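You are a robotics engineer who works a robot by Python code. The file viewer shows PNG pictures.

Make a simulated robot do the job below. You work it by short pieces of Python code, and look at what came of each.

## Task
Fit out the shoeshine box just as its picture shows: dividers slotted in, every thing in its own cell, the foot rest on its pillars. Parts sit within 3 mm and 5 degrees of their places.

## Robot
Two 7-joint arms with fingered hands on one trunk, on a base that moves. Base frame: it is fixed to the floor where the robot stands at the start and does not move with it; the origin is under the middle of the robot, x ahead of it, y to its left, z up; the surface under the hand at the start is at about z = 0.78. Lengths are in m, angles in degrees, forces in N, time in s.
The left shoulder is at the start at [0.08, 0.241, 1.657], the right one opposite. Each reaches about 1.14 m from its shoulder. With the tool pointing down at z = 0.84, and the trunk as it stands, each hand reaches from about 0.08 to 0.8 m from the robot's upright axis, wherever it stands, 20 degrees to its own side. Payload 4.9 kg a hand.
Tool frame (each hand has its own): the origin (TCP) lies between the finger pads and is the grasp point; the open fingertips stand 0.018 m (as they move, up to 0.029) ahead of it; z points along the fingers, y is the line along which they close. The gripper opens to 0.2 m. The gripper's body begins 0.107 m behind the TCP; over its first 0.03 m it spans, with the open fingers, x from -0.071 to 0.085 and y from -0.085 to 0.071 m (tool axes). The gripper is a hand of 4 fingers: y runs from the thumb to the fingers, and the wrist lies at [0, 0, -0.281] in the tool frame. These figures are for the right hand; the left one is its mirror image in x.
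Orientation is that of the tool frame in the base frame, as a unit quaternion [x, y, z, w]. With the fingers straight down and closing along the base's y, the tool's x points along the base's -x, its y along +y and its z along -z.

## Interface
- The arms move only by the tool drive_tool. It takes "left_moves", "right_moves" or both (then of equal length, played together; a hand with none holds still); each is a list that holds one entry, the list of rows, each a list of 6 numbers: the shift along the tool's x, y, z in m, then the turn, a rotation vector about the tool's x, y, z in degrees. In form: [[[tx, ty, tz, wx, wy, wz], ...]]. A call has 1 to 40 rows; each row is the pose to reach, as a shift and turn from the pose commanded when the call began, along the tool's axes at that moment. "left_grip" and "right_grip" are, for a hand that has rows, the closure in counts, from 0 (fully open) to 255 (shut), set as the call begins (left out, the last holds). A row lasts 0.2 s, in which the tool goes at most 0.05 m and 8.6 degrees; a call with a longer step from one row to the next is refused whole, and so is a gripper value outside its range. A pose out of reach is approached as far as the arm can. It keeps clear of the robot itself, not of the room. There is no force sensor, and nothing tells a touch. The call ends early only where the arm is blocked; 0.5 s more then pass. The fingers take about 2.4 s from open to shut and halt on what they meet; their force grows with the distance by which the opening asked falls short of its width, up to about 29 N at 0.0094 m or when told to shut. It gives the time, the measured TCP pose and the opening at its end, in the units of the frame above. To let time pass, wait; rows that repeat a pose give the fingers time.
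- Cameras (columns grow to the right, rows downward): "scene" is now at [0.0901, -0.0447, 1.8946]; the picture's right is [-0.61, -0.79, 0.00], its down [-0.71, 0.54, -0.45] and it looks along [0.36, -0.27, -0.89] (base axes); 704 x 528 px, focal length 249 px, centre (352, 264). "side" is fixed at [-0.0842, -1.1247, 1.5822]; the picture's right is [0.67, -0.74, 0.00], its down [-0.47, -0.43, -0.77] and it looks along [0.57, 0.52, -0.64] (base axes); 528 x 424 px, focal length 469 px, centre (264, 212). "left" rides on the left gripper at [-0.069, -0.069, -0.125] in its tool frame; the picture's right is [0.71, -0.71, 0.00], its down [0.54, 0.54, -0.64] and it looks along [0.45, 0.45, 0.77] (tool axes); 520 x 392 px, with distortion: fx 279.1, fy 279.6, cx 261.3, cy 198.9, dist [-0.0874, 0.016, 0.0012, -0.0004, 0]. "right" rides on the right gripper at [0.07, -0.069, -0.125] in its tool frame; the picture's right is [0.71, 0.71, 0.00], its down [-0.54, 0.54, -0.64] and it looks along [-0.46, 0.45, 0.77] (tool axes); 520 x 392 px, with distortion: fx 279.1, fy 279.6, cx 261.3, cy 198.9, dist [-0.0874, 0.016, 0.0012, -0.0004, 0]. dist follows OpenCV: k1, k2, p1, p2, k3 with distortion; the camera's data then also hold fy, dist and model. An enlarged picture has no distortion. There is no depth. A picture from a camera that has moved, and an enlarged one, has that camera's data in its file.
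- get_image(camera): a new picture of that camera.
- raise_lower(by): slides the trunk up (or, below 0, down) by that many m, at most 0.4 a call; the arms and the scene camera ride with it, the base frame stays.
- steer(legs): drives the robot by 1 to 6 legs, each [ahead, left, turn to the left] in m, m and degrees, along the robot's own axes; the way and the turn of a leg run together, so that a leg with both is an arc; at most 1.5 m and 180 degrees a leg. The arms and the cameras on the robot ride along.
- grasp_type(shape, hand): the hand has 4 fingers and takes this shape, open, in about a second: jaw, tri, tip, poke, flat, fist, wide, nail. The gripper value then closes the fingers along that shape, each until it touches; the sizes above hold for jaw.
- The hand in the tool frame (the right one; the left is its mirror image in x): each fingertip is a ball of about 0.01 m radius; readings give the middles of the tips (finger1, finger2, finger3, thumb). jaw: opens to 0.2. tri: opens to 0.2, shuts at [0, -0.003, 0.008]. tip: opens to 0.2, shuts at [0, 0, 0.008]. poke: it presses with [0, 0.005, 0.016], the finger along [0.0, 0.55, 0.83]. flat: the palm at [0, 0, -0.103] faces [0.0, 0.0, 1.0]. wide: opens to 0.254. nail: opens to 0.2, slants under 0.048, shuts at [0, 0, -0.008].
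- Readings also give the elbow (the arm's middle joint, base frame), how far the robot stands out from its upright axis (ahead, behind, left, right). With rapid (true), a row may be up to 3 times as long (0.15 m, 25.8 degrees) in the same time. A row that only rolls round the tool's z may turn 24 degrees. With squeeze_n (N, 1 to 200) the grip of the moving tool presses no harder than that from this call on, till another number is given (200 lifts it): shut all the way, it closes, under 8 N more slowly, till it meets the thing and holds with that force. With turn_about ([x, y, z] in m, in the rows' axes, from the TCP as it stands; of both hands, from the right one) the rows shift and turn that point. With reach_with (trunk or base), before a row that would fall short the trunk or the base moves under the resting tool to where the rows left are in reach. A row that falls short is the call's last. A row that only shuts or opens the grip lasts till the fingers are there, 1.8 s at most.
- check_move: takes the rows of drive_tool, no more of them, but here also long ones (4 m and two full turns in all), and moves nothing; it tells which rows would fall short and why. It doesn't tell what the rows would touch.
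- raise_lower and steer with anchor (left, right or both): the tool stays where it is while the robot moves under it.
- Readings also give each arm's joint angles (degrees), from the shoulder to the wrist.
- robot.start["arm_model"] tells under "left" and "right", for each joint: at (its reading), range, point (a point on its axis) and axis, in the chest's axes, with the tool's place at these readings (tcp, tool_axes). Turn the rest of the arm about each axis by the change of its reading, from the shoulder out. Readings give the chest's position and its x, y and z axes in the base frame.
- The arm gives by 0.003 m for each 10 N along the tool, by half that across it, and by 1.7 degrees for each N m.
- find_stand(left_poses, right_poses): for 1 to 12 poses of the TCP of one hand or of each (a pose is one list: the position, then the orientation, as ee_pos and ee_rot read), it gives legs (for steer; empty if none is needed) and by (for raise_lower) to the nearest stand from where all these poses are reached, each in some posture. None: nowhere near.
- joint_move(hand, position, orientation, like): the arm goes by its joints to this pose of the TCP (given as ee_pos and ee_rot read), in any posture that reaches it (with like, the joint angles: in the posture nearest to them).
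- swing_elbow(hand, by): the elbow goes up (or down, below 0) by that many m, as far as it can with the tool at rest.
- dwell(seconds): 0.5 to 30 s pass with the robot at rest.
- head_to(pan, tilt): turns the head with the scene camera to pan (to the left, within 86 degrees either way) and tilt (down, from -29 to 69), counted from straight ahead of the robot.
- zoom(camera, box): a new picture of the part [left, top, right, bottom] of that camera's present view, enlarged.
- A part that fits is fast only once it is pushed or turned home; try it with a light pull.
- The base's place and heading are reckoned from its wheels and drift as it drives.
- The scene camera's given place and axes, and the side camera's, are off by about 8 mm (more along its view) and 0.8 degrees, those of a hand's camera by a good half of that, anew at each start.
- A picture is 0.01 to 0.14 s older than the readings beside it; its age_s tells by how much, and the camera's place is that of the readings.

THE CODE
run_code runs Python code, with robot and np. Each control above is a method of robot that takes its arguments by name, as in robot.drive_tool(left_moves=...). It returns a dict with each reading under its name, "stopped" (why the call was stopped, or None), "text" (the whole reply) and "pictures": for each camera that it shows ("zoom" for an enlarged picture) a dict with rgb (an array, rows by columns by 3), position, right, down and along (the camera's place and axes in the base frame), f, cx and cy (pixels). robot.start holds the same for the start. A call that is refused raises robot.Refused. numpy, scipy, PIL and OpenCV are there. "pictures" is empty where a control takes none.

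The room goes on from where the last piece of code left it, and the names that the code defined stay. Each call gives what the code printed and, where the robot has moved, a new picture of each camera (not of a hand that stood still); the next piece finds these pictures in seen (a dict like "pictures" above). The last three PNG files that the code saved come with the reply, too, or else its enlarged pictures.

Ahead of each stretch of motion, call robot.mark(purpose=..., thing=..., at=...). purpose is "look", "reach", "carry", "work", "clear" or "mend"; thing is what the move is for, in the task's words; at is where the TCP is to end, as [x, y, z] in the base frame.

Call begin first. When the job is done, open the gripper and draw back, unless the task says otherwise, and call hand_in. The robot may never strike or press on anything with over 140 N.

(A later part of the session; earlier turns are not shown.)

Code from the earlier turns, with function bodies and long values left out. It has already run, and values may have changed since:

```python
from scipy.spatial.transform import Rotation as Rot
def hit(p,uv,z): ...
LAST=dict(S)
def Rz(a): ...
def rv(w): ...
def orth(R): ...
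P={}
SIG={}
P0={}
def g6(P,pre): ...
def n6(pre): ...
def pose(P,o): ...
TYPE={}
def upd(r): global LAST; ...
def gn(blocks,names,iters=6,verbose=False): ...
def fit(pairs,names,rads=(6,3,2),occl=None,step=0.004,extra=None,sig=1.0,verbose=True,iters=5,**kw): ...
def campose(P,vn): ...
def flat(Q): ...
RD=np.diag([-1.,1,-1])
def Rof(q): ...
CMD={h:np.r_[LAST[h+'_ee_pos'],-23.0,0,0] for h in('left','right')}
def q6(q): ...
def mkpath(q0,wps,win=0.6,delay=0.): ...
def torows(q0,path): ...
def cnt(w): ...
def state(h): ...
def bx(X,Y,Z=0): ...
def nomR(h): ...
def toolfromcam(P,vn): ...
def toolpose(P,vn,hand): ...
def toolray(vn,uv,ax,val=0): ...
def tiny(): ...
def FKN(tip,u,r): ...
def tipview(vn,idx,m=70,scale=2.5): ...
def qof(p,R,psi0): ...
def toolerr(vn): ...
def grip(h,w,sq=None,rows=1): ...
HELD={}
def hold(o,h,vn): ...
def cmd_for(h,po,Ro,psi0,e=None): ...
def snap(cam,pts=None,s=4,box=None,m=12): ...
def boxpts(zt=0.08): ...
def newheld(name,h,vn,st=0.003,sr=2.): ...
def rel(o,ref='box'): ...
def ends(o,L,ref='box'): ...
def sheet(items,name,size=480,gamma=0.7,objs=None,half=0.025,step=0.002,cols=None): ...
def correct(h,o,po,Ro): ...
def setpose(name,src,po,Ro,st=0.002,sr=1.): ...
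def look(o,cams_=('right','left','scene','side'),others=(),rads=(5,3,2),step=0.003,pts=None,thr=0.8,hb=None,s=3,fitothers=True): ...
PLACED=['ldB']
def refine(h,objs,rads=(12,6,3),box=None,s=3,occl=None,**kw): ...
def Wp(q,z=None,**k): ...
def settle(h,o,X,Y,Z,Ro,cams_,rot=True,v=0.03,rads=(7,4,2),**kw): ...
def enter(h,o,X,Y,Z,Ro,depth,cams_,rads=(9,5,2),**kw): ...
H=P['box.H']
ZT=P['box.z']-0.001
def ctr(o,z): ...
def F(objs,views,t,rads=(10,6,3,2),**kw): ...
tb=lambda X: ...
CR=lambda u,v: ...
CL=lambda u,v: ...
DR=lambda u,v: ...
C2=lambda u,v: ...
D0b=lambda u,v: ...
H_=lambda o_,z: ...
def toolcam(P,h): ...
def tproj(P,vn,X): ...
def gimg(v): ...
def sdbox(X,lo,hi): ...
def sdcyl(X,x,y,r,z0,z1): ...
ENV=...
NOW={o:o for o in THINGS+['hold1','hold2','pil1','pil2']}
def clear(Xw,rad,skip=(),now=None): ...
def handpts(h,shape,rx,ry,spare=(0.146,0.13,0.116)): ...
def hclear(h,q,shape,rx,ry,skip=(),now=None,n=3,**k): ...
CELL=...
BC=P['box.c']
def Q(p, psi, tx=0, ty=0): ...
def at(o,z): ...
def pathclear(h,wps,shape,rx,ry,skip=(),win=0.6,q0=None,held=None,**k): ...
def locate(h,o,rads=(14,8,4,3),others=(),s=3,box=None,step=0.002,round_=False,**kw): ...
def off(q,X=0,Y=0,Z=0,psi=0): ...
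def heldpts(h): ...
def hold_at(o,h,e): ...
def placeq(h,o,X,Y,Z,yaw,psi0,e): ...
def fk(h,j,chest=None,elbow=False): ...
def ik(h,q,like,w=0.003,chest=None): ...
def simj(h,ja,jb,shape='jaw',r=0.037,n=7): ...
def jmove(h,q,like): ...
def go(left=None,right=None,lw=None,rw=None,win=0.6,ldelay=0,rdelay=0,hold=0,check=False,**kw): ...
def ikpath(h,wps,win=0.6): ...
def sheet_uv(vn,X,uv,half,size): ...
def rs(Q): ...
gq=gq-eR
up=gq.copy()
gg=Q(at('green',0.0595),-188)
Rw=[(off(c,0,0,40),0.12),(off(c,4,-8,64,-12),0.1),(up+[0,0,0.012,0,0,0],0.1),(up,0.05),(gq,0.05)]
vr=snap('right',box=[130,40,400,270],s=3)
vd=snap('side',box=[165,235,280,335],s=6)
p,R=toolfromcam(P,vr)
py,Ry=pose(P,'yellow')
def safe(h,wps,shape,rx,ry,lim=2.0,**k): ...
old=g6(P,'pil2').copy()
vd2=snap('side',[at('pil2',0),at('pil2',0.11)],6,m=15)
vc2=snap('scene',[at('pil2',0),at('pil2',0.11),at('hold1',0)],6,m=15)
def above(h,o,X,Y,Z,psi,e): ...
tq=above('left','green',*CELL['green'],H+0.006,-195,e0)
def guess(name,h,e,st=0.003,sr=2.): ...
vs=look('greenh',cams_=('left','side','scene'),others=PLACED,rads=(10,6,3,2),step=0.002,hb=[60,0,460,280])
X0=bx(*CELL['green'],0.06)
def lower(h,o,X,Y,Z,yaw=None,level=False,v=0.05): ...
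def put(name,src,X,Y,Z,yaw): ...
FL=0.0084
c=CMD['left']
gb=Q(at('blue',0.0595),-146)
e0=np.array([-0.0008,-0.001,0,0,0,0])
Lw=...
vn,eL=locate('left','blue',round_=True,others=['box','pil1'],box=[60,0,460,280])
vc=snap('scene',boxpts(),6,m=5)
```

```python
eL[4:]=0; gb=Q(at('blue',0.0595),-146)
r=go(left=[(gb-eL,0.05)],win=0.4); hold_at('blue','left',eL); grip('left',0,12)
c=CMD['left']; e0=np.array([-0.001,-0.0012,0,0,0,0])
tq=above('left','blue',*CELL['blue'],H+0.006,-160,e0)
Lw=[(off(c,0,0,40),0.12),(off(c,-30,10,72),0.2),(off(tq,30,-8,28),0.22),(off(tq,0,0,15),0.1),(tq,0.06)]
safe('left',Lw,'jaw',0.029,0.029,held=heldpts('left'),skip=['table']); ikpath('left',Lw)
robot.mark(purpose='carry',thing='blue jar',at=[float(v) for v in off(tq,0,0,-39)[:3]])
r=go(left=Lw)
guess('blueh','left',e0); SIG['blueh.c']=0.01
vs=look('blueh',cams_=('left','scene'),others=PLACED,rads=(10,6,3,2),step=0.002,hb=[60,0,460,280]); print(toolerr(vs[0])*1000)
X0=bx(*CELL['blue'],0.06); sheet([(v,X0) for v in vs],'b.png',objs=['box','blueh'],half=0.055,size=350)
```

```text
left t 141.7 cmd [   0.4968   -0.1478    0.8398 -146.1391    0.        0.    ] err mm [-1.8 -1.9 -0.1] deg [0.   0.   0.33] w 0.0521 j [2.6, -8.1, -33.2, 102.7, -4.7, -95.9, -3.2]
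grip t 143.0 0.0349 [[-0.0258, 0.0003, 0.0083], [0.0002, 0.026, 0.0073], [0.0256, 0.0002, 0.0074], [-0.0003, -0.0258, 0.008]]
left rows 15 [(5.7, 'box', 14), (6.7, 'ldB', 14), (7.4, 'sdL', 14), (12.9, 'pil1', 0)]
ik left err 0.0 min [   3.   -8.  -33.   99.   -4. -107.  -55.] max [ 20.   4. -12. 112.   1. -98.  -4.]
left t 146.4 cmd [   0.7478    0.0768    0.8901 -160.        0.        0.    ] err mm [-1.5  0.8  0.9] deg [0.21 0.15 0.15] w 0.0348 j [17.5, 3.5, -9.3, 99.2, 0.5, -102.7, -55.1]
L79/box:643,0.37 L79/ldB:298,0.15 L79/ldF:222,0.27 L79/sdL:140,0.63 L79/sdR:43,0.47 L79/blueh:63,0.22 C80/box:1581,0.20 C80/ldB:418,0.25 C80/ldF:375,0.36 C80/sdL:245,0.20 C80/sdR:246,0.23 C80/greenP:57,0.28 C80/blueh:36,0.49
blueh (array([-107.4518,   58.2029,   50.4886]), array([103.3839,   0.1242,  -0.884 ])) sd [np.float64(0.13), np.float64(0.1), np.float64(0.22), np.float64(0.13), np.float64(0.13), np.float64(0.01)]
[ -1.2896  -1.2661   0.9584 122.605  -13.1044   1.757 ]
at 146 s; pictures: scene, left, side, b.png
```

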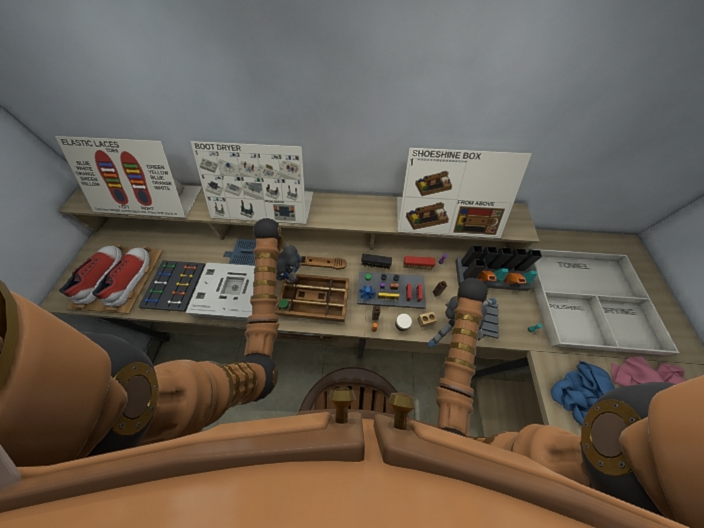

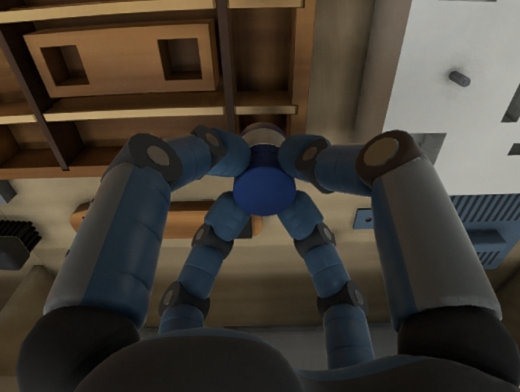

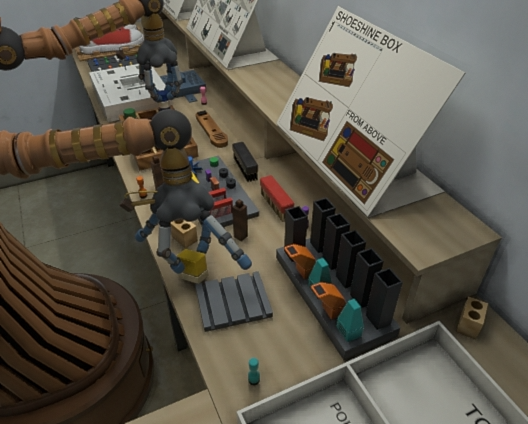

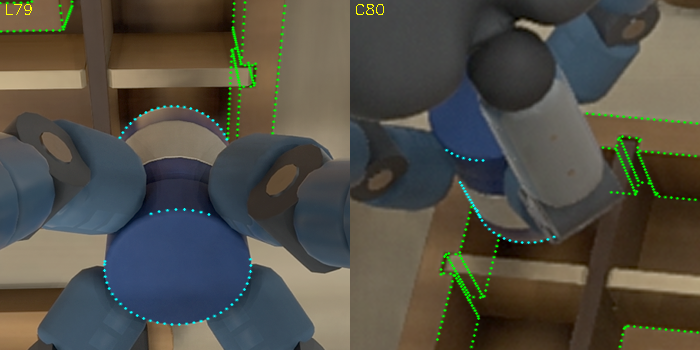

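```python
lower('left','blueh',-0.1082,0.0582,FL+0.001)
grip('left',0.052); put('blueP','blue',-0.1082,0.0582,FL,0)
hold('yellow','right',vr); NOW.pop('yellow'); grip('right',0,10)
c=CMD['right']; cl=CMD['left']; eb=np.array([-0.003,-0.0005,0.001,0,0,0])
o,t,Rr=HELD['right']; yaw=min([BC+90,BC-90],key=lambda y:abs(cmd_for('right',bx(0,0,0),Rz(y),-24)[3]+24))
tq=placeq('right','yellow',*CELL['yellow'],H+0.006,yaw,-24,eb); print(tq)
lev=np.r_[c[:4],0,0]
Rw=[(off(c,0,0,25),0.1),(off(lev,-25,5,105,5),0.15),(np.r_[bx(0.264,-0.01,0.178),-45,0,0],0.22),(off(tq,50,0,50),0.22),(off(tq,0,0,30),0.12),(tq,0.07)]
safe('right',Rw,'tip',0,0.029,spare=(0.116,0.14),held=heldpts('right'),skip=['table','rack'],lim=1); ikpath('right',Rw)
park=np.r_[bx(-0.305,0.045,0.160),-175,0,0]
Lw=[(off(cl,0,0,35),0.1),(off(cl,-40,-3,80),0.2),(park,0.2)]
safe('left',Lw,'jaw',0.036,0.036); ikpath('left',Lw)
robot.mark(purpose='carry',thing='yellow sponge',at=[float(v) for v in off(tq,0,0,-39)[:3]])
r=go(left=Lw,right=Rw)
guess('yellowh','right',eb)
vs=look('yellowh',cams_=('right','scene','side'),others=PLACED,rads=(12,7,4,3),step=0.002,hb=[60,0,460,280]); print(toolerr(vs[0])*1000)
X0=bx(*CELL['yellow'],0.06); sheet([(v,X0) for v in vs],'b.png',objs=['box','yellowh'],half=0.06,size=380)
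```

```text
corr [ 0.3  0.7 -2.   0.   0.   0. ]
left t 148.0 cmd [   0.7481    0.0775    0.849  -160.        0.        0.    ] err mm [-0.5 -0.3 -0. ] deg [0.21 0.15 0.15] w 0.0345 j [17.4, 3.1, -9.1, 93.9, 0.4, -97.0, -55.2]
grip t 149.5 0.0525 [[-0.0365, -0.0003, 0.0078], [0.0001, 0.0349, 0.0083], [0.0345, -0.0004, 0.008], [0.0002, -0.0349, 0.0076]]
grip t 151.2 0.0342 [[0.131, 0.0001, -0.0004], [0.0001, 0.0264, 0.008], [-0.1317, 0.0001, -0.0018], [0.0001, -0.0261, 0.0082]]
[  0.6974   0.1      0.8844 -24.1115   0.3005   0.2374]
right rows 26 [(4.7, 'box', 25), (4.9, 'ldB', 25), (6.8, 'sdL', 25), (7.1, 'ldF', 25)]
ik right err 0.0 min [ -35.  -12.  -38.   54.  -16. -113.  -60.] max [ 25.  37.  -7. 121.  22. -86. -25.]
left rows 11 [(5.4, 'blueP', 0), (10.0, 'box', 0), (10.3, 'ldB', 0), (10.4, 'sdL', 0)]
ik left err 0.0 min [  17.    3.   -9.   95.    0. -108.  -90.] max [ 31.  11.  -2. 101.   1. -98. -55.]
left t 157.5 cmd [   0.8145    0.2609    0.942  -175.        0.        0.    ] err mm [0.1 0.5 0.6] deg [-0.23 -0.01 -0.07] w 0.0525 j [35.3, 11.4, -6.1, 96.8, 1.4, -107.9, -91.1]
right t 157.5 cmd [  0.6974   0.1      0.8844 -24.1115   0.3005   0.2374] err mm [-2.1  1.8  1.7] deg [0.11 0.03 0.21] w 0.0342 j [-33.3, 37.9, -40.7, 55.6, 24.1, -86.3, -23.2]
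R81/box:579,0.35 R81/ldB:99,0.05 R81/ldF:165,0.26 R81/sdL:167,0.45 R81/greenP:123,1.02 R81/blueP:23,2.11 R81/yellowh:167,0.62 C82/box:666,0.21 C82/ldB:3,1.31 C82/ldF:268,0.32 C82/sdL:151,0.28 C82/sdR:68,0.32 C82/greenP:113,0.55 C82/yellowh:117,0.84 D83/box:1464,0.19 D83/ldB:332,0.19 D83/ldF:345,0.23 D83/sdL:229,0.40 D83/sdR:253,0.19 D83/greenP:95,0.94 D83/blueP:91,1.18 D83/yellowh:183,0.64
yellowh (array([-109.3479,    0.269 ,   49.2431]), array([90.0778, -1.1935,  0.1661])) sd [np.float64(0.06), np.float64(0.07), np.float64(0.1), np.float64(0.08), np.float64(0.08), np.float64(0.1)]
[ -1.7815   0.1313   1.1655 288.7408  42.0566 122.5107]
at 158 s; pictures: scene, right, left, side, b.png
```

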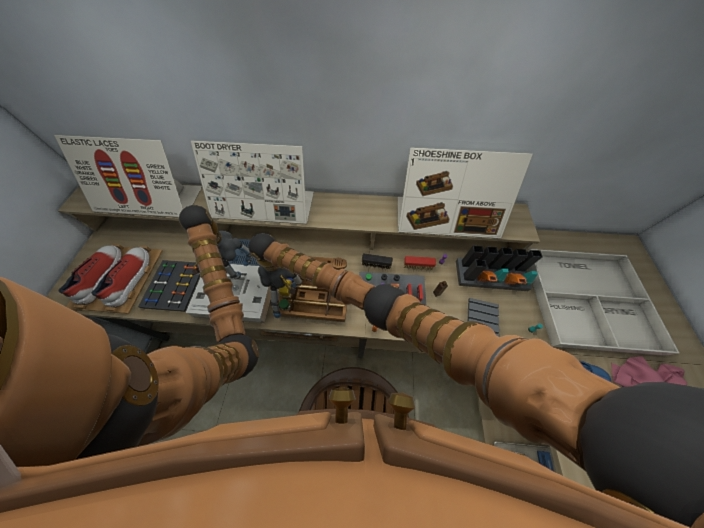

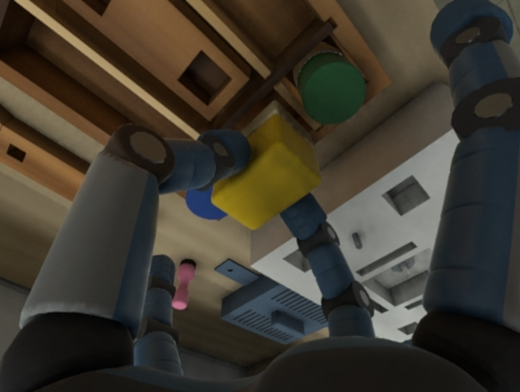

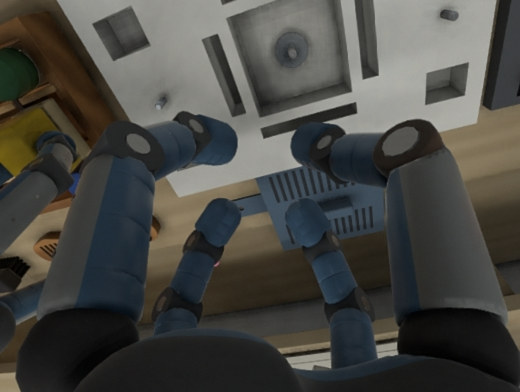

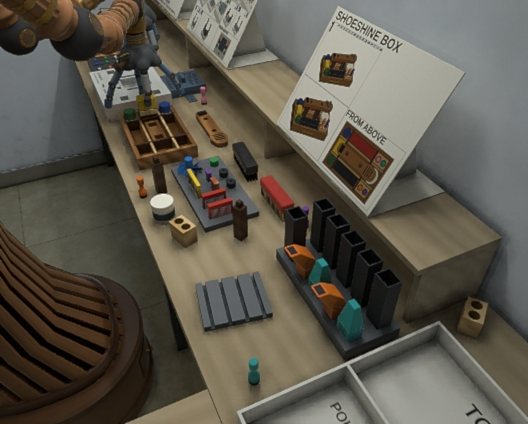

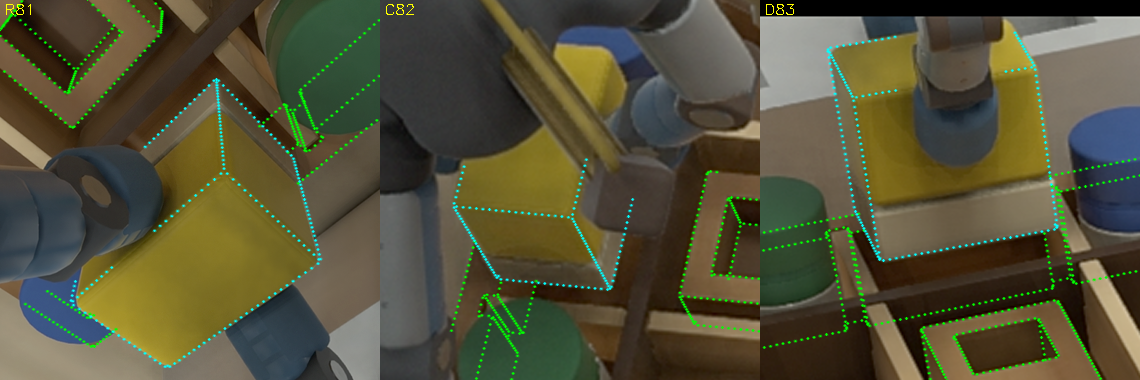

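```python
yaw=BC+90 if abs((P['yellowh.c']-BC-90+180)%360-180)<90 else BC-90
print(hclear('right',off(CMD['right'],1,0,-40),'tip',0,0.036,spare=(0.146,0.116)))
lower('right','yellowh',-0.1082,0.0003,FL+0.0008,yaw,level=True)
grip('right',0.052); put('yellowP','yellow',-0.1082,0.0003,FL,yaw)
c=CMD['right']; gh=Q(at('hold1',0.0515),P['hold1.c']); print(gh)
mid=np.r_[bx(0.40,-0.03,0.165),gh[3]+15,0,0]
Rw=[(off(c,0,0,35),0.1),(off(c,40,0,100),0.2),(np.r_[bx(0.2,0.0,0.172),-55,0,0],0.22),(mid,0.22)]
safe('right',Rw,'tip',0,0.036,spare=(0.146,)); ikpath('right',Rw); print(hclear('right',mid,'jaw',0.11,0.11))
robot.mark(purpose='reach',thing='holder block',at=[float(v) for v in gh[:3]])
r=go(right=Rw)
r=upd(robot.grasp_type(shape='jaw',hand='right'))
e0=np.array([-0.001,-0.0005,0.0008,0,0,0])
Rw=[(off(gh,-5,0,85)-e0,0.08),(off(gh,0,0,50)-e0,0.06),(off(gh,0,0,22)-e0,0.06)]
safe('right',Rw,'jaw',0.046,0.046); ikpath('right',Rw); print(pathclear('right',Rw[:1],'jaw',0.11,0.11))
r=go(right=Rw,rw=0.072)
vn,eR=locate('right','hold1',others=['pil2','white'],box=[60,0,460,280])
vc=snap('scene',boxpts(),6,m=5); vd=snap('side',boxpts(),6,m=5); fit([(vc,'box'),(vd,'box')],n6('v_'+vc),rads=(6,3),occl=PLACED,verbose=False)
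for o in('greenP','blueP','yellowP'): fit([(vc,o),(vd,o)],n6(o),rads=(6,4,2),occl=PLACED+['box'],step=0.002); print(rel(o))
sheet([(vn,at('hold1',0.03)),(vc,bx(-0.108,0,0.04))],'b.png',objs=['hold1','yellowP'],half=0.07,size=400)
```

```text
[(np.float64(3.2), 'box'), (np.float64(4.8), 'sdL'), (np.float64(15.9), 'greenP')]
corr [-1.4 -0.5 -2.  -0.1 -0.6 -1. ]
right t 159.4 cmd [  0.696    0.0995   0.8444 -24.1878  -0.327   -0.7909] err mm [-2.1  1.9  2.3] deg [0.32 0.21 0.29] w 0.0342 j [-35.4, 38.0, -40.8, 49.3, 23.4, -80.1, -23.5]
grip t 160.9 0.0508 [[0.145, 0.0004, -0.0126], [-0.0005, 0.0352, 0.0078], [-0.1459, 0.0006, -0.0121], [0.0005, -0.0345, 0.0078]]
[  0.4101  -0.4102   0.8326 -93.9261   0.       0.    ]
right rows 18 [(6.3, 'box', 0), (6.7, 'yellowP', 0), (7.9, 'sdL', 0), (21.7, 'dryer', 0)]
ik right err 0.0 min [ -34.   -8.  -41.   51.   -2. -112.  -31.] max [ 12.  38. -16. 119.  23. -82. -21.]
[(np.float64(55.6), 'pil2'), (np.float64(58.4), 'pil1'), (np.float64(94.9), 'yfin')]
right t 165.5 cmd [  0.4604  -0.3533   0.9472 -78.9261   0.       0.    ] err mm [-1.4  1.7  1.3] deg [0.   0.   0.05] w 0.0509 j [14.7, -8.5, -19.4, 119.4, -2.9, -111.3, -30.5]
right rows 14 [(13.3, 'hold1', 13), (16.6, 'white', 13), (24.0, 'redf', 13), (38.0, 'gtray', 13)]
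ik right err 0.0 min [  16.  -13.  -19.  110.   -3. -110.  -30.] max [ 21.  -9. -13. 119.  -3. -97. -27.]
(8, [(51.1, 'pil2', 1), (58.7, 'pil1', 0), (60.6, 'redf', 7), (62.6, 'white', 7)])
right t 169.7 cmd [  0.4111  -0.4097   0.8538 -93.9261   0.       0.    ] err mm [-2.3  1.1  1.7] deg [0.08 0.08 0.12] w 0.0733 j [22.1, -13.7, -14.5, 110.8, -3.3, -97.5, -27.6]
R84/hold1:228,0.44 R84/pil2:90,0.40 R84/white:129,0.53
R84 moved [ 0.1  0.1  0.1 -0.   0.   0. ] tool err [-1.15  0.69  1.35  0.03  0.04  0.15]
C85/greenP:109,0.23
(array([-108.3428,  -57.4492,    8.4037]), array([113.89  ,   0.0504,  -0.7791]))
C85/blueP:101,0.22
(array([-108.5206,   57.9969,    8.7849]), array([113.89  ,  -0.3686,  -0.2755]))
C85/yellowP:144,0.63
(array([-109.9642,    0.4692,   10.0244]), array([90.7383,  0.8099,  1.3258]))
at 170 s; pictures: scene, right, side, b.png
```

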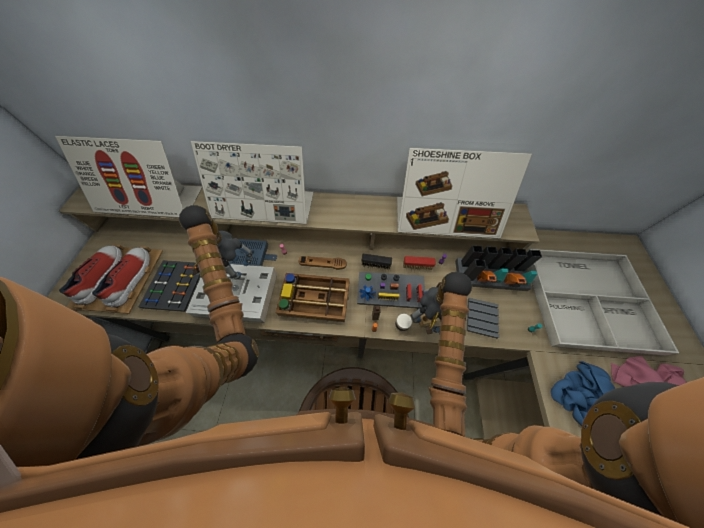

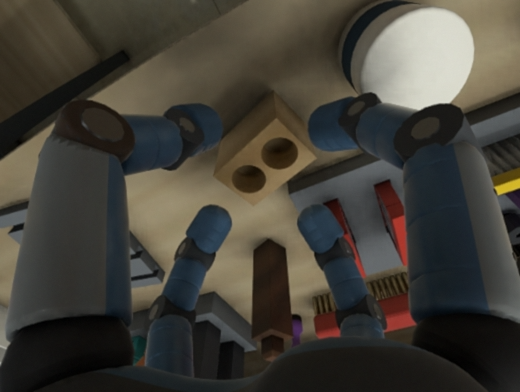

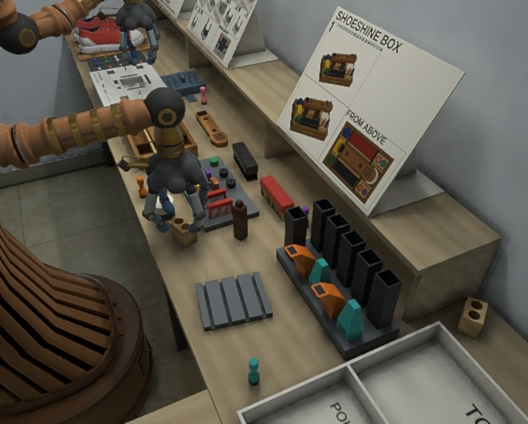

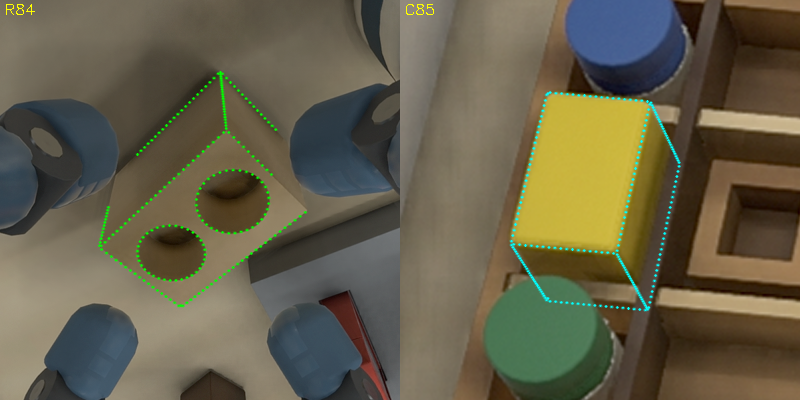

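```python
ENV['panel']=(899,914,270,480,0,156); ENV['shelf']=(-1100,914,254,480,155,169)
p2=at('hold2',0); print(rel('hold2'))
def tq2(z,psi,a,b,dx=0,dy=0):
    """a: tilt about the holder's long axis, b: about its short axis"""
    Rh=Rz(P['hold2.c']); t=Rh@[a,b,0]; q=np.r_[p2+Rh@[dx,dy,0]+[0,0,z],psi,t[0],t[1]]; q[:3]-=Rof(q)@[0,0,0.008]; return q
for k in range(4):
    psi=P['hold2.c']-90*k; best=[]
    for a in range(-24,25,3):
        for b in range(-24,25,3):
            q=tq2(0.043,psi,a,b); cc=hclear('right',q,'jaw',0.043,0.043,['hold2'],n=1)[0]
            if cc[0]>3: best.append((round(max(abs(np.sin(np.radians(a)))*29,abs(np.sin(np.radians(b)))*39),1),a,b,float(cc[0]),cc[1]))
    print(round(psi),sorted(best)[:5], hclear('right',tq2(0.044,psi,0,0),'jaw',0.043,0.043,['hold2'],n=2))
tiny()
```

```text
(array([960.4898, 402.3732,  -1.5887]), array([127.4036,   0.001 ,   0.0094]))
14 [(np.float64(7.5), 15, -9, 4.2, 'wall'), (np.float64(8.1), 12, -12, 3.7, 'panel'), (np.float64(8.1), 15, -12, 6.8, 'wall'), (np.float64(9.0), 18, -12, 4.9, 'wall'), (np.float64(10.1), 12, -15, 5.6, 'panel')] [(np.float64(-15.0), 'panel'), (np.float64(-3.4), 'shelf')]
-76 [(np.float64(7.5), 15, -9, 4.2, 'wall'), (np.float64(8.1), 12, -12, 3.7, 'panel'), (np.float64(8.1), 15, -12, 6.8, 'wall'), (np.float64(9.0), 18, -12, 4.9, 'wall'), (np.float64(10.1), 12, -15, 5.6, 'panel')] [(np.float64(-15.0), 'panel'), (np.float64(-3.4), 'shelf')]
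-166 [(np.float64(7.5), 15, -9, 4.2, 'wall'), (np.float64(8.1), 12, -12, 3.7, 'panel'), (np.float64(8.1), 15, -12, 6.8, 'wall'), (np.float64(9.0), 18, -12, 4.9, 'wall'), (np.float64(10.1), 12, -15, 5.6, 'panel')] [(np.float64(-15.0), 'panel'), (np.float64(-5.1), 'shelf')]
-256 [] [(np.float64(-44.0), 'wall'), (np.float64(-15.0), 'panel')]
at 170 s; pictures: z.png
```

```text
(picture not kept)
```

```python
eR[4:]=0; gh=Q(np.r_[P['hold1.x'],P['hold1.y'],P['hold1.z']+P['holder.h']+0.0025],P['hold1.c']); gh[:3]+=Rz(P['hold1.c'])@[0,0.005,0]
r=go(right=[(gh-eR,0.05)],win=0.4); old=g6(P,'hold1').copy()
grip('right',0,12)
vn=snap('right',box=[60,0,460,280],s=3); vd=snap('side',[at('hold1',0),at('hold1',0.06)],6,m=20)
SIG['hold1.a']=SIG['hold1.b']=3; SIG['hold1.x']=SIG['hold1.y']=0.004
fit([(vn,'hold1'),(vn,'pil2'),(vn,'white'),(vd,'hold1')],n6('v_'+vn)+n6('hold1'),rads=(20,12,6,3),occl=list(NOW.values()),step=0.002); d=g6(P,'hold1')-old; print(d[:3]@Rz(old[5])*1000,d[3:])
hold('hold1','right',vn); NOW.pop('hold1'); print(HELD['right'][1]*1000, Rot.from_matrix(HELD['right'][2]@RD).as_rotvec(degrees=True))
sheet([(vn,at('hold1',0.03)),(vd,at('hold1',0.03))],'b.png',objs=['hold1'],half=0.055,size=380)
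```

```text
right t 171.1 cmd [  0.4163  -0.4111   0.8305 -93.9243   0.       0.    ] err mm [-0.3  1.8  0.9] deg [0.08 0.08 0.11] w 0.0733 j [22.0, -12.9, -14.5, 107.0, -3.1, -94.4, -27.1]
grip t 172.8 0.0487 [[0.0395, 0.0002, 0.0078], [0.0003, 0.026, 0.0077], [-0.0372, -0.0003, 0.0087], [-0.0003, -0.0338, 0.0086]]
R87/hold1:196,0.63 R87/pil2:63,0.49 R87/white:86,0.47 D88/hold1:187,0.31
[0.6073 0.1165 1.2513] [0.048  0.0725 0.7007]
[ 2.1645 -5.6195 50.7273] [-0.055   0.238  -0.2559]
at 173 s; pictures: scene, right, side, b.png
```

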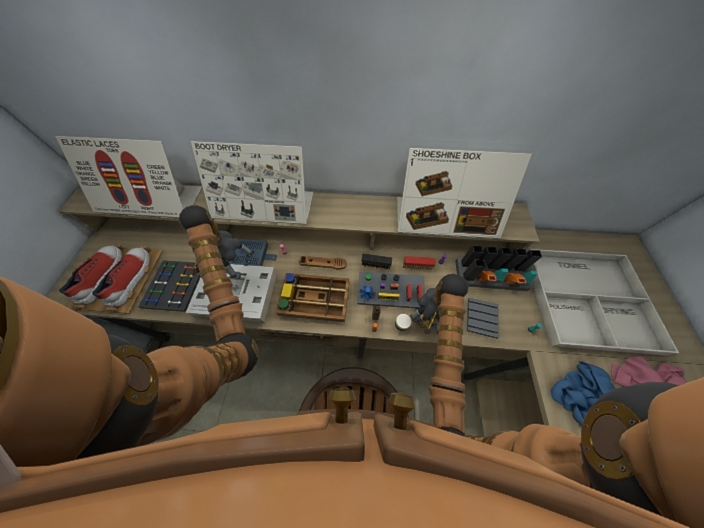

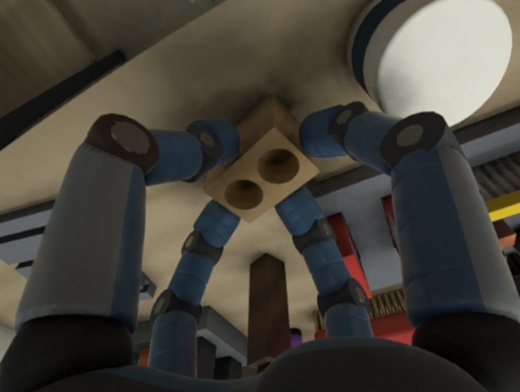

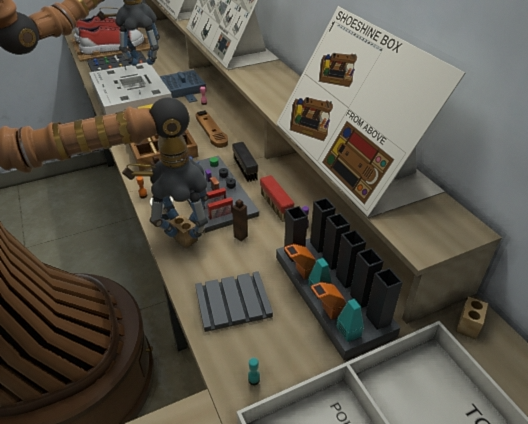

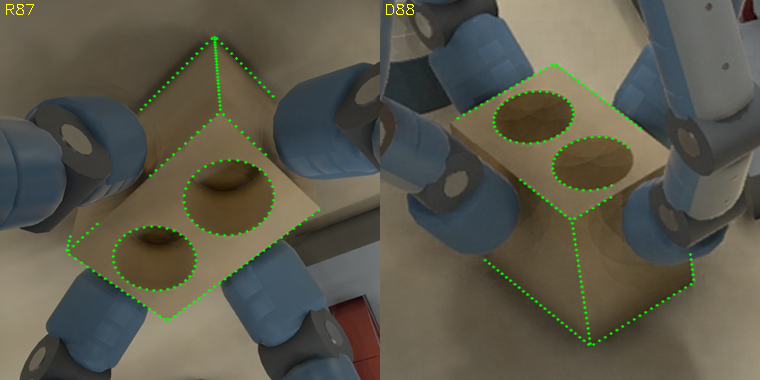

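```python
c=CMD['right']; eb=np.array([-0.002,0.0002,0.001,0,0,0])
tq=placeq('right','hold1',*CELL['hold1'],H+0.006,BC,-114,eb); tq[4:]=0; print(tq)
Rw=[(off(c,0,0,40),0.12),(off(c,-30,30,85,-3),0.2),(np.r_[bx(0.27,0.06,0.150),-108,0,0],0.22),(off(tq,20,0,32),0.2),(off(tq,0,0,15),0.1),(tq,0.06)]
safe('right',Rw,'jaw',0.039,0.034,held=heldpts('right'),skip=['table']); ikpath('right',Rw)
robot.mark(purpose='carry',thing='holder block',at=[float(v) for v in off(tq,0,0,-38)[:3]])
r=go(right=Rw)
guess('holdh','right',eb)
vs=look('holdh',cams_=('right','scene','side'),others=PLACED,rads=(12,7,4,2),step=0.002,hb=[60,0,460,280]); print(toolerr(vs[0])*1000)
X0=bx(*CELL['hold1'],0.06); sheet([(v,X0) for v in vs],'b.png',objs=['box','holdh'],half=0.06,size=380)
```

```text
[   0.6696   -0.1174    0.8794 -114.1459    0.        0.    ]
right rows 17 [(4.4, 'box', 16), (5.2, 'sdR', 16), (6.3, 'ldB', 16), (11.8, 'white', 0)]
ik right err 0.0 min [ -12.  -12.  -32.   79.   -3. -107.  -27.] max [ 22.  20. -15. 112.  11. -96.  45.]
right t 176.8 cmd [   0.6696   -0.1174    0.8794 -114.1459    0.        0.    ] err mm [-2.4  2.4  0.4] deg [-0.09  0.35  0.32] w 0.0472 j [-9.7, 20.2, -36.4, 79.9, 11.9, -96.4, 46.6]
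R89/box:437,0.48 R89/ldB:172,0.31 R89/ldF:102,0.41 R89/sdR:162,0.71 R89/holdh:194,0.35 C90/box:1484,0.23 C90/ldB:337,0.25 C90/ldF:383,0.31 C90/sdL:250,0.19 C90/sdR:202,0.40 C90/greenP:109,0.20 C90/blueP:104,0.25 C90/yellowP:145,0.61 C90/holdh:95,0.19 D91/box:1124,0.27 D91/ldB:167,0.24 D91/ldF:331,0.28 D91/sdL:153,0.38 D91/sdR:204,0.14 D91/greenP:95,0.72 D91/blueP:25,0.50 D91/yellowP:96,0.74 D91/holdh:160,0.26
holdh (array([99.4061, 57.6297, 47.2159]), array([ 0.3568,  0.5439, -0.44  ])) sd [np.float64(0.05), np.float64(0.06), np.float64(0.06), np.float64(0.08), np.float64(0.08), np.float64(0.07)]
[ -2.5972   0.6019   0.5034 339.4429  15.6947 295.3705]
at 177 s; pictures: scene, right, side, b.png
```

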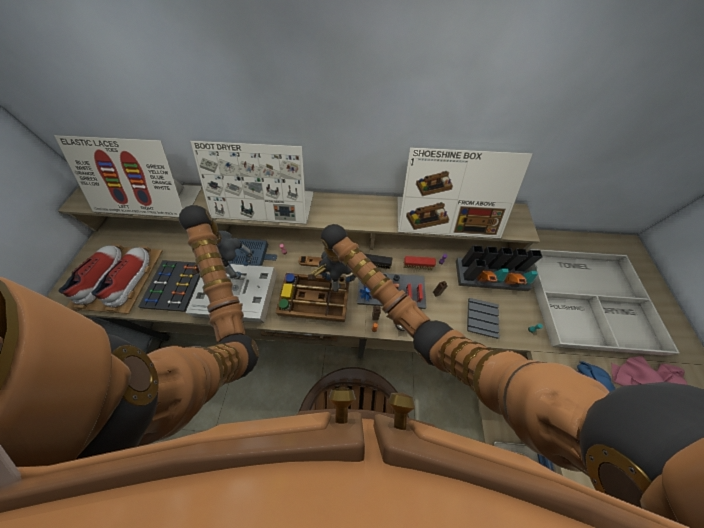

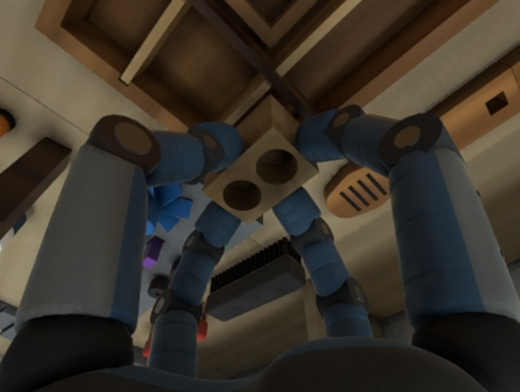

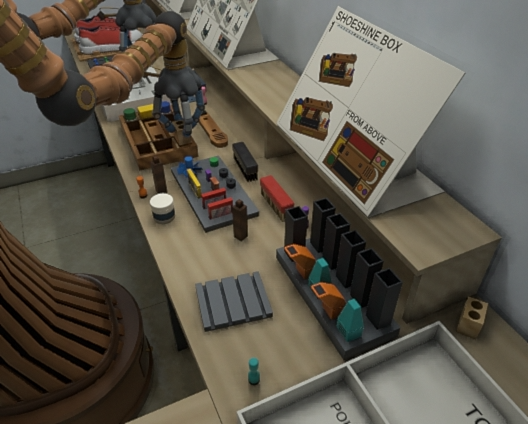

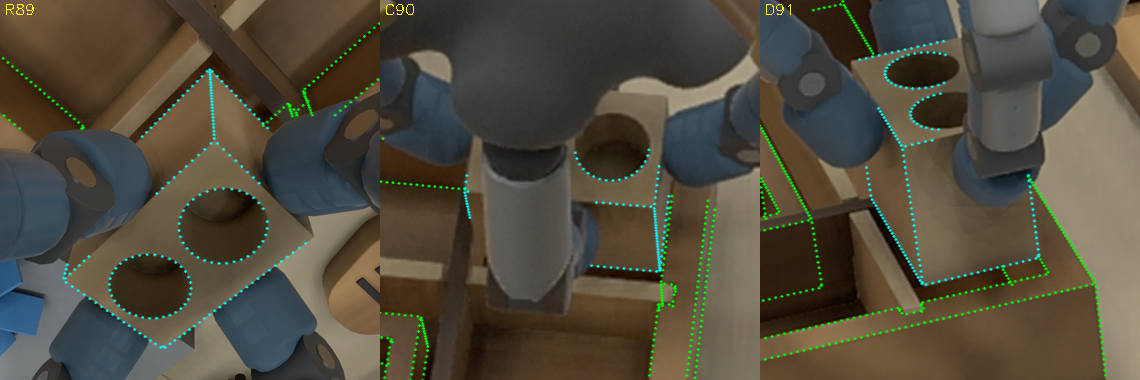

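```python
lower('right','holdh',0.0983,0.0582,FL+0.0012,BC,level=True)
grip('right',0.076); put('holdB','hold1',0.0983,0.0582,FL,BC)
print(LAST['right_fingertips'])
psi=P['hold2.c']-90; best=[]
for a in(0,3,6,9):
  for b in(0,-3,-6):
    for dx in(0,-0.006,-0.012):
      for dy in(-0.006,-0.009,-0.012):
        r_=0.039+abs(dx)+0.003
        q=tq2(0.043,psi,a,b,dx,dy); cc=hclear('right',q,'jaw',r_,r_,['hold2'],n=1)[0]
        best.append((round(float(max(abs(np.sin(np.radians(a)))*29,abs(np.sin(np.radians(b)))*39)),1),a,b,dx,dy,float(cc[0]),cc[1]))
for b in sorted([b for b in best if b[5]>1])[:12]: print(b)
print([b for b in best if b[1]==0 and b[2]==0])
sv=robot.get_image(camera='scene')['pictures']['scene']; q=hit(sv,[[528,352],[543,425]],ZT); U=Rz(-22.6); print('side table edge u,v',q@U)
tiny()
```

```text
corr [ 1.2  0.2 -2.1 -0.4  0.6  0.3]
right t 178.6 cmd [   0.6708   -0.1172    0.8417 -114.5028    0.6334    0.3103] err mm [-0.8  1.8  2.1] deg [ 0.07 -0.13  0.1 ] w 0.0474 j [-10.5, 20.3, -35.8, 74.4, 12.5, -90.8, 46.3]
grip t 180.3 0.0761 [[0.0481, 0.0004, 0.0077], [-0.0004, 0.0486, 0.0088], [-0.0481, -0.0002, 0.0084], [-0.0002, -0.0474, 0.0084]]
[[0.0481, 0.0004, 0.0077], [-0.0004, 0.0486, 0.0088], [-0.0481, -0.0002, 0.0084], [-0.0002, -0.0474, 0.0084]]
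(2.0, 3, -3, -0.012, -0.012, 2.4, 'panel')
(3.0, 6, -3, -0.012, -0.012, 3.5, 'wall')
(3.0, 6, -3, -0.012, -0.009, 2.8, 'panel')
(3.0, 6, -3, -0.006, -0.009, 1.2, 'panel')
(4.1, 0, -6, -0.012, -0.012, 1.5, 'panel')
(4.1, 3, -6, -0.012, -0.012, 4.3, 'panel')
(4.1, 3, -6, -0.012, -0.009, 1.8, 'panel')
(4.1, 3, -6, -0.006, -0.012, 2.7, 'panel')
(4.1, 3, -6, 0, -0.012, 1.2, 'panel')
(4.1, 6, -6, -0.012, -0.012, 6.1, 'wall')
(4.1, 6, -6, -0.012, -0.009, 4.7, 'panel')
(4.1, 6, -6, -0.012, -0.006, 2.3, 'panel')
[(0.0, 0, 0, 0, -0.006, -9.8, 'panel'), (0.0, 0, 0, 0, -0.009, -7.4, 'panel'), (0.0, 0, 0, 0, -0.012, -5.0, 'panel'), (0.0, 0, 0, -0.006, -0.006, -8.4, 'panel'), (0.0, 0, 0, -0.006, -0.009, -6.0, 'panel'), (0.0, 0, 0, -0.006, -0.012, -3.5, 'panel'), (0.0, 0, 0, -0.012, -0.006, -7.0, 'panel'), (0.0, 0, 0, -0.012, -0.009, -4.5, 'panel'), (0.0, 0, 0, -0.012, -0.012, -2.1, 'panel')]
side table edge u,v [[ 0.4532 -0.6244  0.7811]
 [ 0.2084 -0.6111  0.7811]]
at 180 s; pictures: scene, right, side, z.png
```

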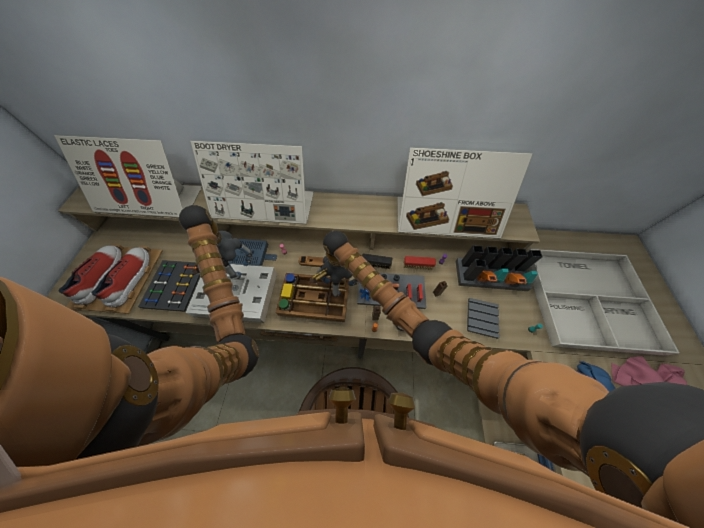

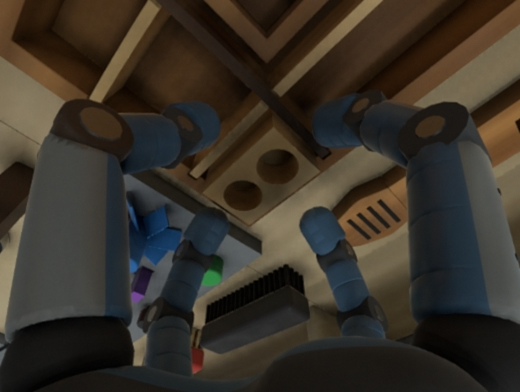

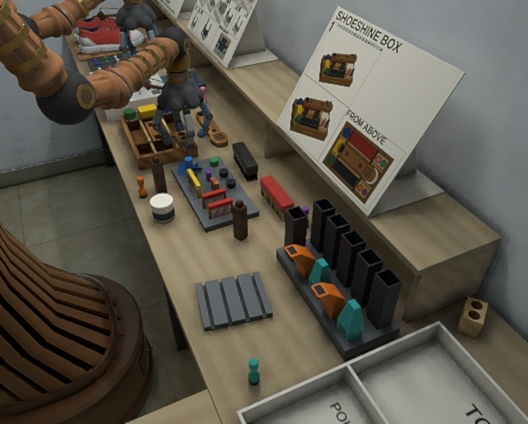

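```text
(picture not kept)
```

```python
psi2=P['hold2.c']-90
g2=tq2(0.0425,psi2,6,-5,-0.012,-0.011); print(g2,hclear('right',g2,'jaw',0.054,0.054,['hold2']))
b0=np.array(LAST['robot x, y, heading']); ch0=(np.array(LAST['chest position']),orth(np.array(LAST['chest axes']).T))
def ride(p,leg,t=1.):
    th=np.radians(leg[2]*t); k=np.sinc(th/2/np.pi); d=Rz(b0[2])@Rz(leg[2]*t/2)@np.array([leg[0],leg[1],0])*t*k
    c0=np.r_[b0[:2],0]; return c0+d+Rz(leg[2]*t)@(np.array(p)-c0)
for leg in([-0.07,-0.30,35],[-0.06,-0.30,30],[-0.05,-0.31,25],[-0.08,-0.29,40]):
    ch=(ride(ch0[0],leg),Rz(leg[2])@ch0[1]); j,err=ik('right',g2,np.array([60,45,0,40,0,-85,-60.]),0.02,ch); print(leg,(ride([*b0[:2],0],leg)@U).round(3),j.round(0),round(err,1))
tiny()
```

```text
[  0.6191  -1.0554   0.8315 -76.4864   7.0023  -3.4595] [(np.float64(5.7), 'panel'), (np.float64(5.8), 'wall'), (np.float64(18.8), 'bin')]
[-0.07, -0.3, 35] [ 0.126 -0.253  0.   ] [ 64.  53.   4.  11.   4. -67. -69.] 9.2
[-0.06, -0.3, 30] [ 0.122 -0.253  0.   ] [ 57.  53.   3.  11.   5. -66. -67.] 14.1
[-0.05, -0.31, 25] [ 0.121 -0.262  0.   ] [ 50.  53.   2.  11.   6. -65. -65.] 16.6
[-0.08, -0.29, 40] [ 0.126 -0.245  0.   ] [ 71.  53.   4.  11.   4. -67. -71.] 10.8
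at 180 s; pictures: z.png
```

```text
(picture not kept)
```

```python
leg=[-0.075,-0.29,35]
for dz in(-0.06,-0.08,-0.1):
    ch=(ride(ch0[0],leg)+[0,0,dz],Rz(leg[2])@ch0[1]); j,err=ik('right',g2,np.array([60,45,0,40,0,-85,-60.]),0.02,ch); print(dz,(ride([*b0[:2],0],leg)@U).round(3),j.round(0),round(err,1))
qs=np.r_[bx(0.775,-0.10,0.178),-100,0,0]
for t in np.linspace(0,1,6):
    ql=np.r_[ride(CMD['left'][:3],leg,t),CMD['left'][3]+leg[2]*t,0,0]; qr=np.r_[ride(qs[:3],leg,t),qs[3]+leg[2]*t,0,0]
    print(tb(ql[:3]),hclear('left',ql,'jaw',0.036,0.036,n=1),tb(qr[:3]),hclear('right',qr,'jaw',0.054,0.054,n=1))
print(hclear('left',ql-[0,0,0.09,0,0,0],'jaw',0.036,0.036,n=2),hclear('right',qr-[0,0,0.09,0,0,0],'jaw',0.054,0.054,n=2))
tiny()
```

```text
-0.06 [ 0.118 -0.246  0.   ] [ 64.  49.   3.  27.   5. -80. -68.] 0.0
-0.08 [ 0.118 -0.246  0.   ] [ 64.  47.   3.  34.   5. -85. -68.] 0.0
-0.1 [ 0.118 -0.246  0.   ] [ 64.  46.   3.  39.   5. -89. -67.] 0.0
[-305.   45.  160.] [(np.float64(82.0), 'dryer')] [ 775. -100.  178.] [(np.float64(120.7), 'teal')]
[-307.5  -32.5  160. ] [(np.float64(82.0), 'dryer')] [782.2 -44.8 178. ] [(np.float64(113.9), 'teal')]
[-300.5 -109.7  160. ] [(np.float64(82.0), 'dryer')] [782.5  10.9 178. ] [(np.float64(74.9), 'nozz')]
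[-284.1 -185.5  160. ] [(np.float64(86.8), 'dryer')] [776.1  66.1 178. ] [(np.float64(44.9), 'nozz')]
[-258.6 -258.8  160. ] [(np.float64(126.8), 'dryer')] [763.  120.2 178. ] [(np.float64(36.3), 'tubes')]
[-224.4 -328.4  160. ] [(np.float64(182.2), 'dryer')] [743.4 172.3 178. ] [(np.float64(5.0), 'tubes')]
[(np.float64(139.7), 'dryer'), (np.float64(155.7), 'table')] [(np.float64(-31.9), 'tubes'), (np.float64(-21.3), 'nozz')]
at 180 s; pictures: z.png
```

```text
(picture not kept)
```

```python
pe=bx(1.015,0.150,0.178); c0=np.r_[b0[:2],0]; ps=c0+Rz(-35)@(pe-ride(c0,leg)); print(tb(ps))
qs=np.r_[ps,psi2-35,0,0]; c=CMD['right']
Rw=[(off(c,0,0,35),0.1),(off(c,40,-5,95),0.2),(np.r_[bx(0.30,0.01,0.172),-113,0,0],0.22),(np.r_[bx(0.62,-0.04,0.174),-112,0,0],0.22),(qs,0.22)]
safe('right',Rw,'jaw',0.054,0.054,lim=0); ikpath('right',Rw)
for t in np.linspace(0,1,5):
    qr=np.r_[ride(qs[:3],leg,t),qs[3]+leg[2]*t,0,0]; print(tb(qr[:3]),hclear('right',qr,'jaw',0.054,0.054,n=1))
print(hclear('right',qr-[0,0,0.07,0,0,0],'jaw',0.054,0.054,n=2))
robot.mark(purpose='reach',thing='second holder block',at=[float(v) for v in g2[:3]])
r=go(right=Rw,rw=0.088)
def drive(leg):
    a=np.array(LAST['robot x, y, heading']); r=upd(robot.steer(legs=[[float(v) for v in leg]])); b=np.array(r['robot x, y, heading'])
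    for h in CMD:
        CMD[h][:3]=np.r_[b[:2],0]+Rz(b[2]-a[2])@(CMD[h][:3]-np.r_[a[:2],0]); CMD[h][3]+=b[2]-a[2]; CMD[h][4:]=(Rz(b[2]-a[2])@np.r_[CMD[h][4:],0])[:2]; state(h)
    print(b,[l for l in r['text'].split('\n') if ':' not in l[:28]]); return r
def lift(by):
    r=upd(robot.raise_lower(by=by))
    for h in CMD: CMD[h][2]+=by; state(h)
r=drive(leg)
if not r['stopped']:
    print(hclear('right',CMD['right']-[0,0,0.07,0,0,0],'jaw',0.054,0.054,n=2)); lift(-0.07)
tiny()
```

```text
[ 984.7 -274.1  178. ]
right rows 28 [(7.3, 'box', 0), (11.5, 'sdR', 0), (13.2, 'ldB', 0), (14.4, 'holdB', 0)]
ik right err 0.0 min [ -10.   -6.  -36.   75.   -6. -112.  -84.] max [ 58.  21.  23. 118.  13. -92.  46.]
[ 984.7 -274.1  178. ] [(np.float64(155.6), 'bin')]
[1016.6 -171.   178. ] [(np.float64(112.4), 'bin')]
[1032.5  -64.4  178. ] [(np.float64(112.0), 'bin')]
[1031.9   43.5  178. ] [(np.float64(112.0), 'bin')]
[1015.  150.  178.] [(np.float64(64.9), 'tubes')]
[(np.float64(42.0), 'bin'), (np.float64(46.5), 'tubes')]
right t 186.8 cmd [   0.0005   -0.789     0.9603 -111.4864    0.        0.    ] err mm [ 0.6 -0.4  1.8] deg [0.22 0.29 0.3 ] w 0.0872 j [59.0, 14.2, 21.5, 96.6, -5.7, -109.7, -83.6]
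left t 189.5 cmd [   0.4342    0.3402    0.942  -139.2       0.        0.    ] err mm [ 5.6 -2.3  1. ] deg [ 0.04 -0.11 -0.3 ] w 0.0525 j [35.3, 11.5, -6.1, 96.5, 1.5, -107.7, -91.1]
right t 189.5 cmd [  0.3881  -0.9876   0.9603 -75.6864   0.       0.    ] err mm [-2.4  0.9  1.2] deg [0.05 0.25 0.07] w 0.0872 j [59.1, 14.2, 21.5, 96.6, -5.6, -109.7, -83.6]
[ 0.0169 -0.2762 12.8   ] ['trunk travel left (down, up): [-0.585, 0.255]']
[(np.float64(40.1), 'tubes'), (np.float64(42.0), 'bin')]
left t 190.9 cmd [   0.4342    0.3402    0.872  -139.2       0.        0.    ] err mm [ 4.1 -1.7  0.6] deg [ 0.04 -0.11 -0.3 ] w 0.0525 j [35.3, 11.5, -6.1, 96.4, 1.5, -107.7, -91.1]
right t 190.9 cmd [  0.3881  -0.9876   0.8903 -75.6864   0.       0.    ] err mm [-2.9  1.3  2.9] deg [-0.11  0.23  0.07] w 0.0872 j [58.8, 14.2, 21.9, 96.6, -5.7, -109.8, -83.7]
at 191 s; pictures: scene, right, left, side, z.png
```

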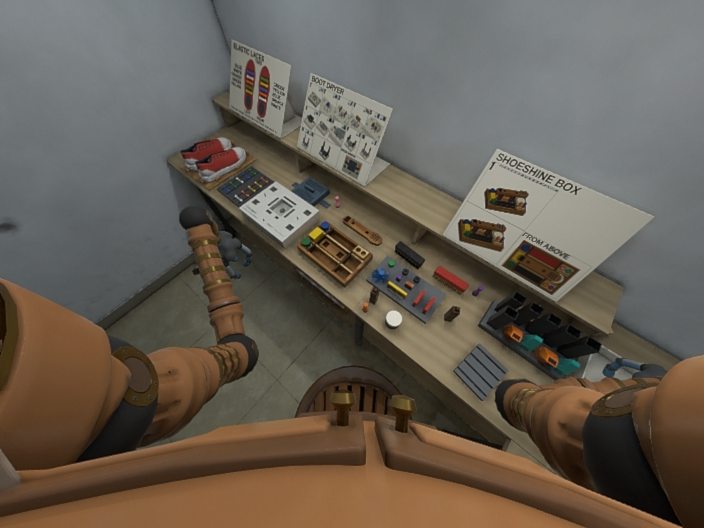

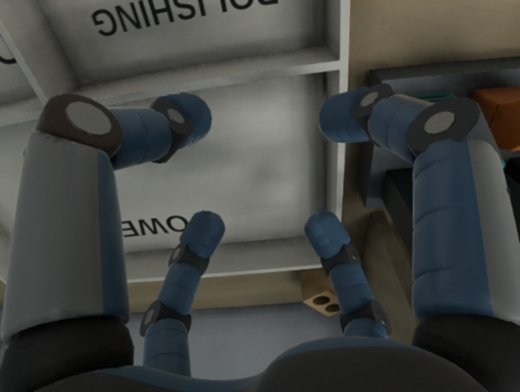

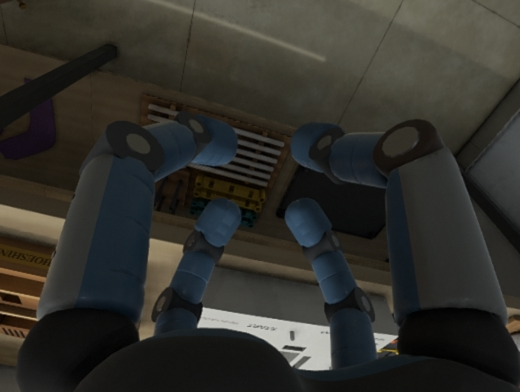

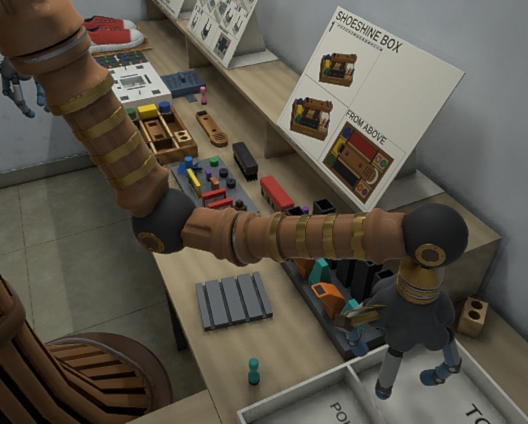

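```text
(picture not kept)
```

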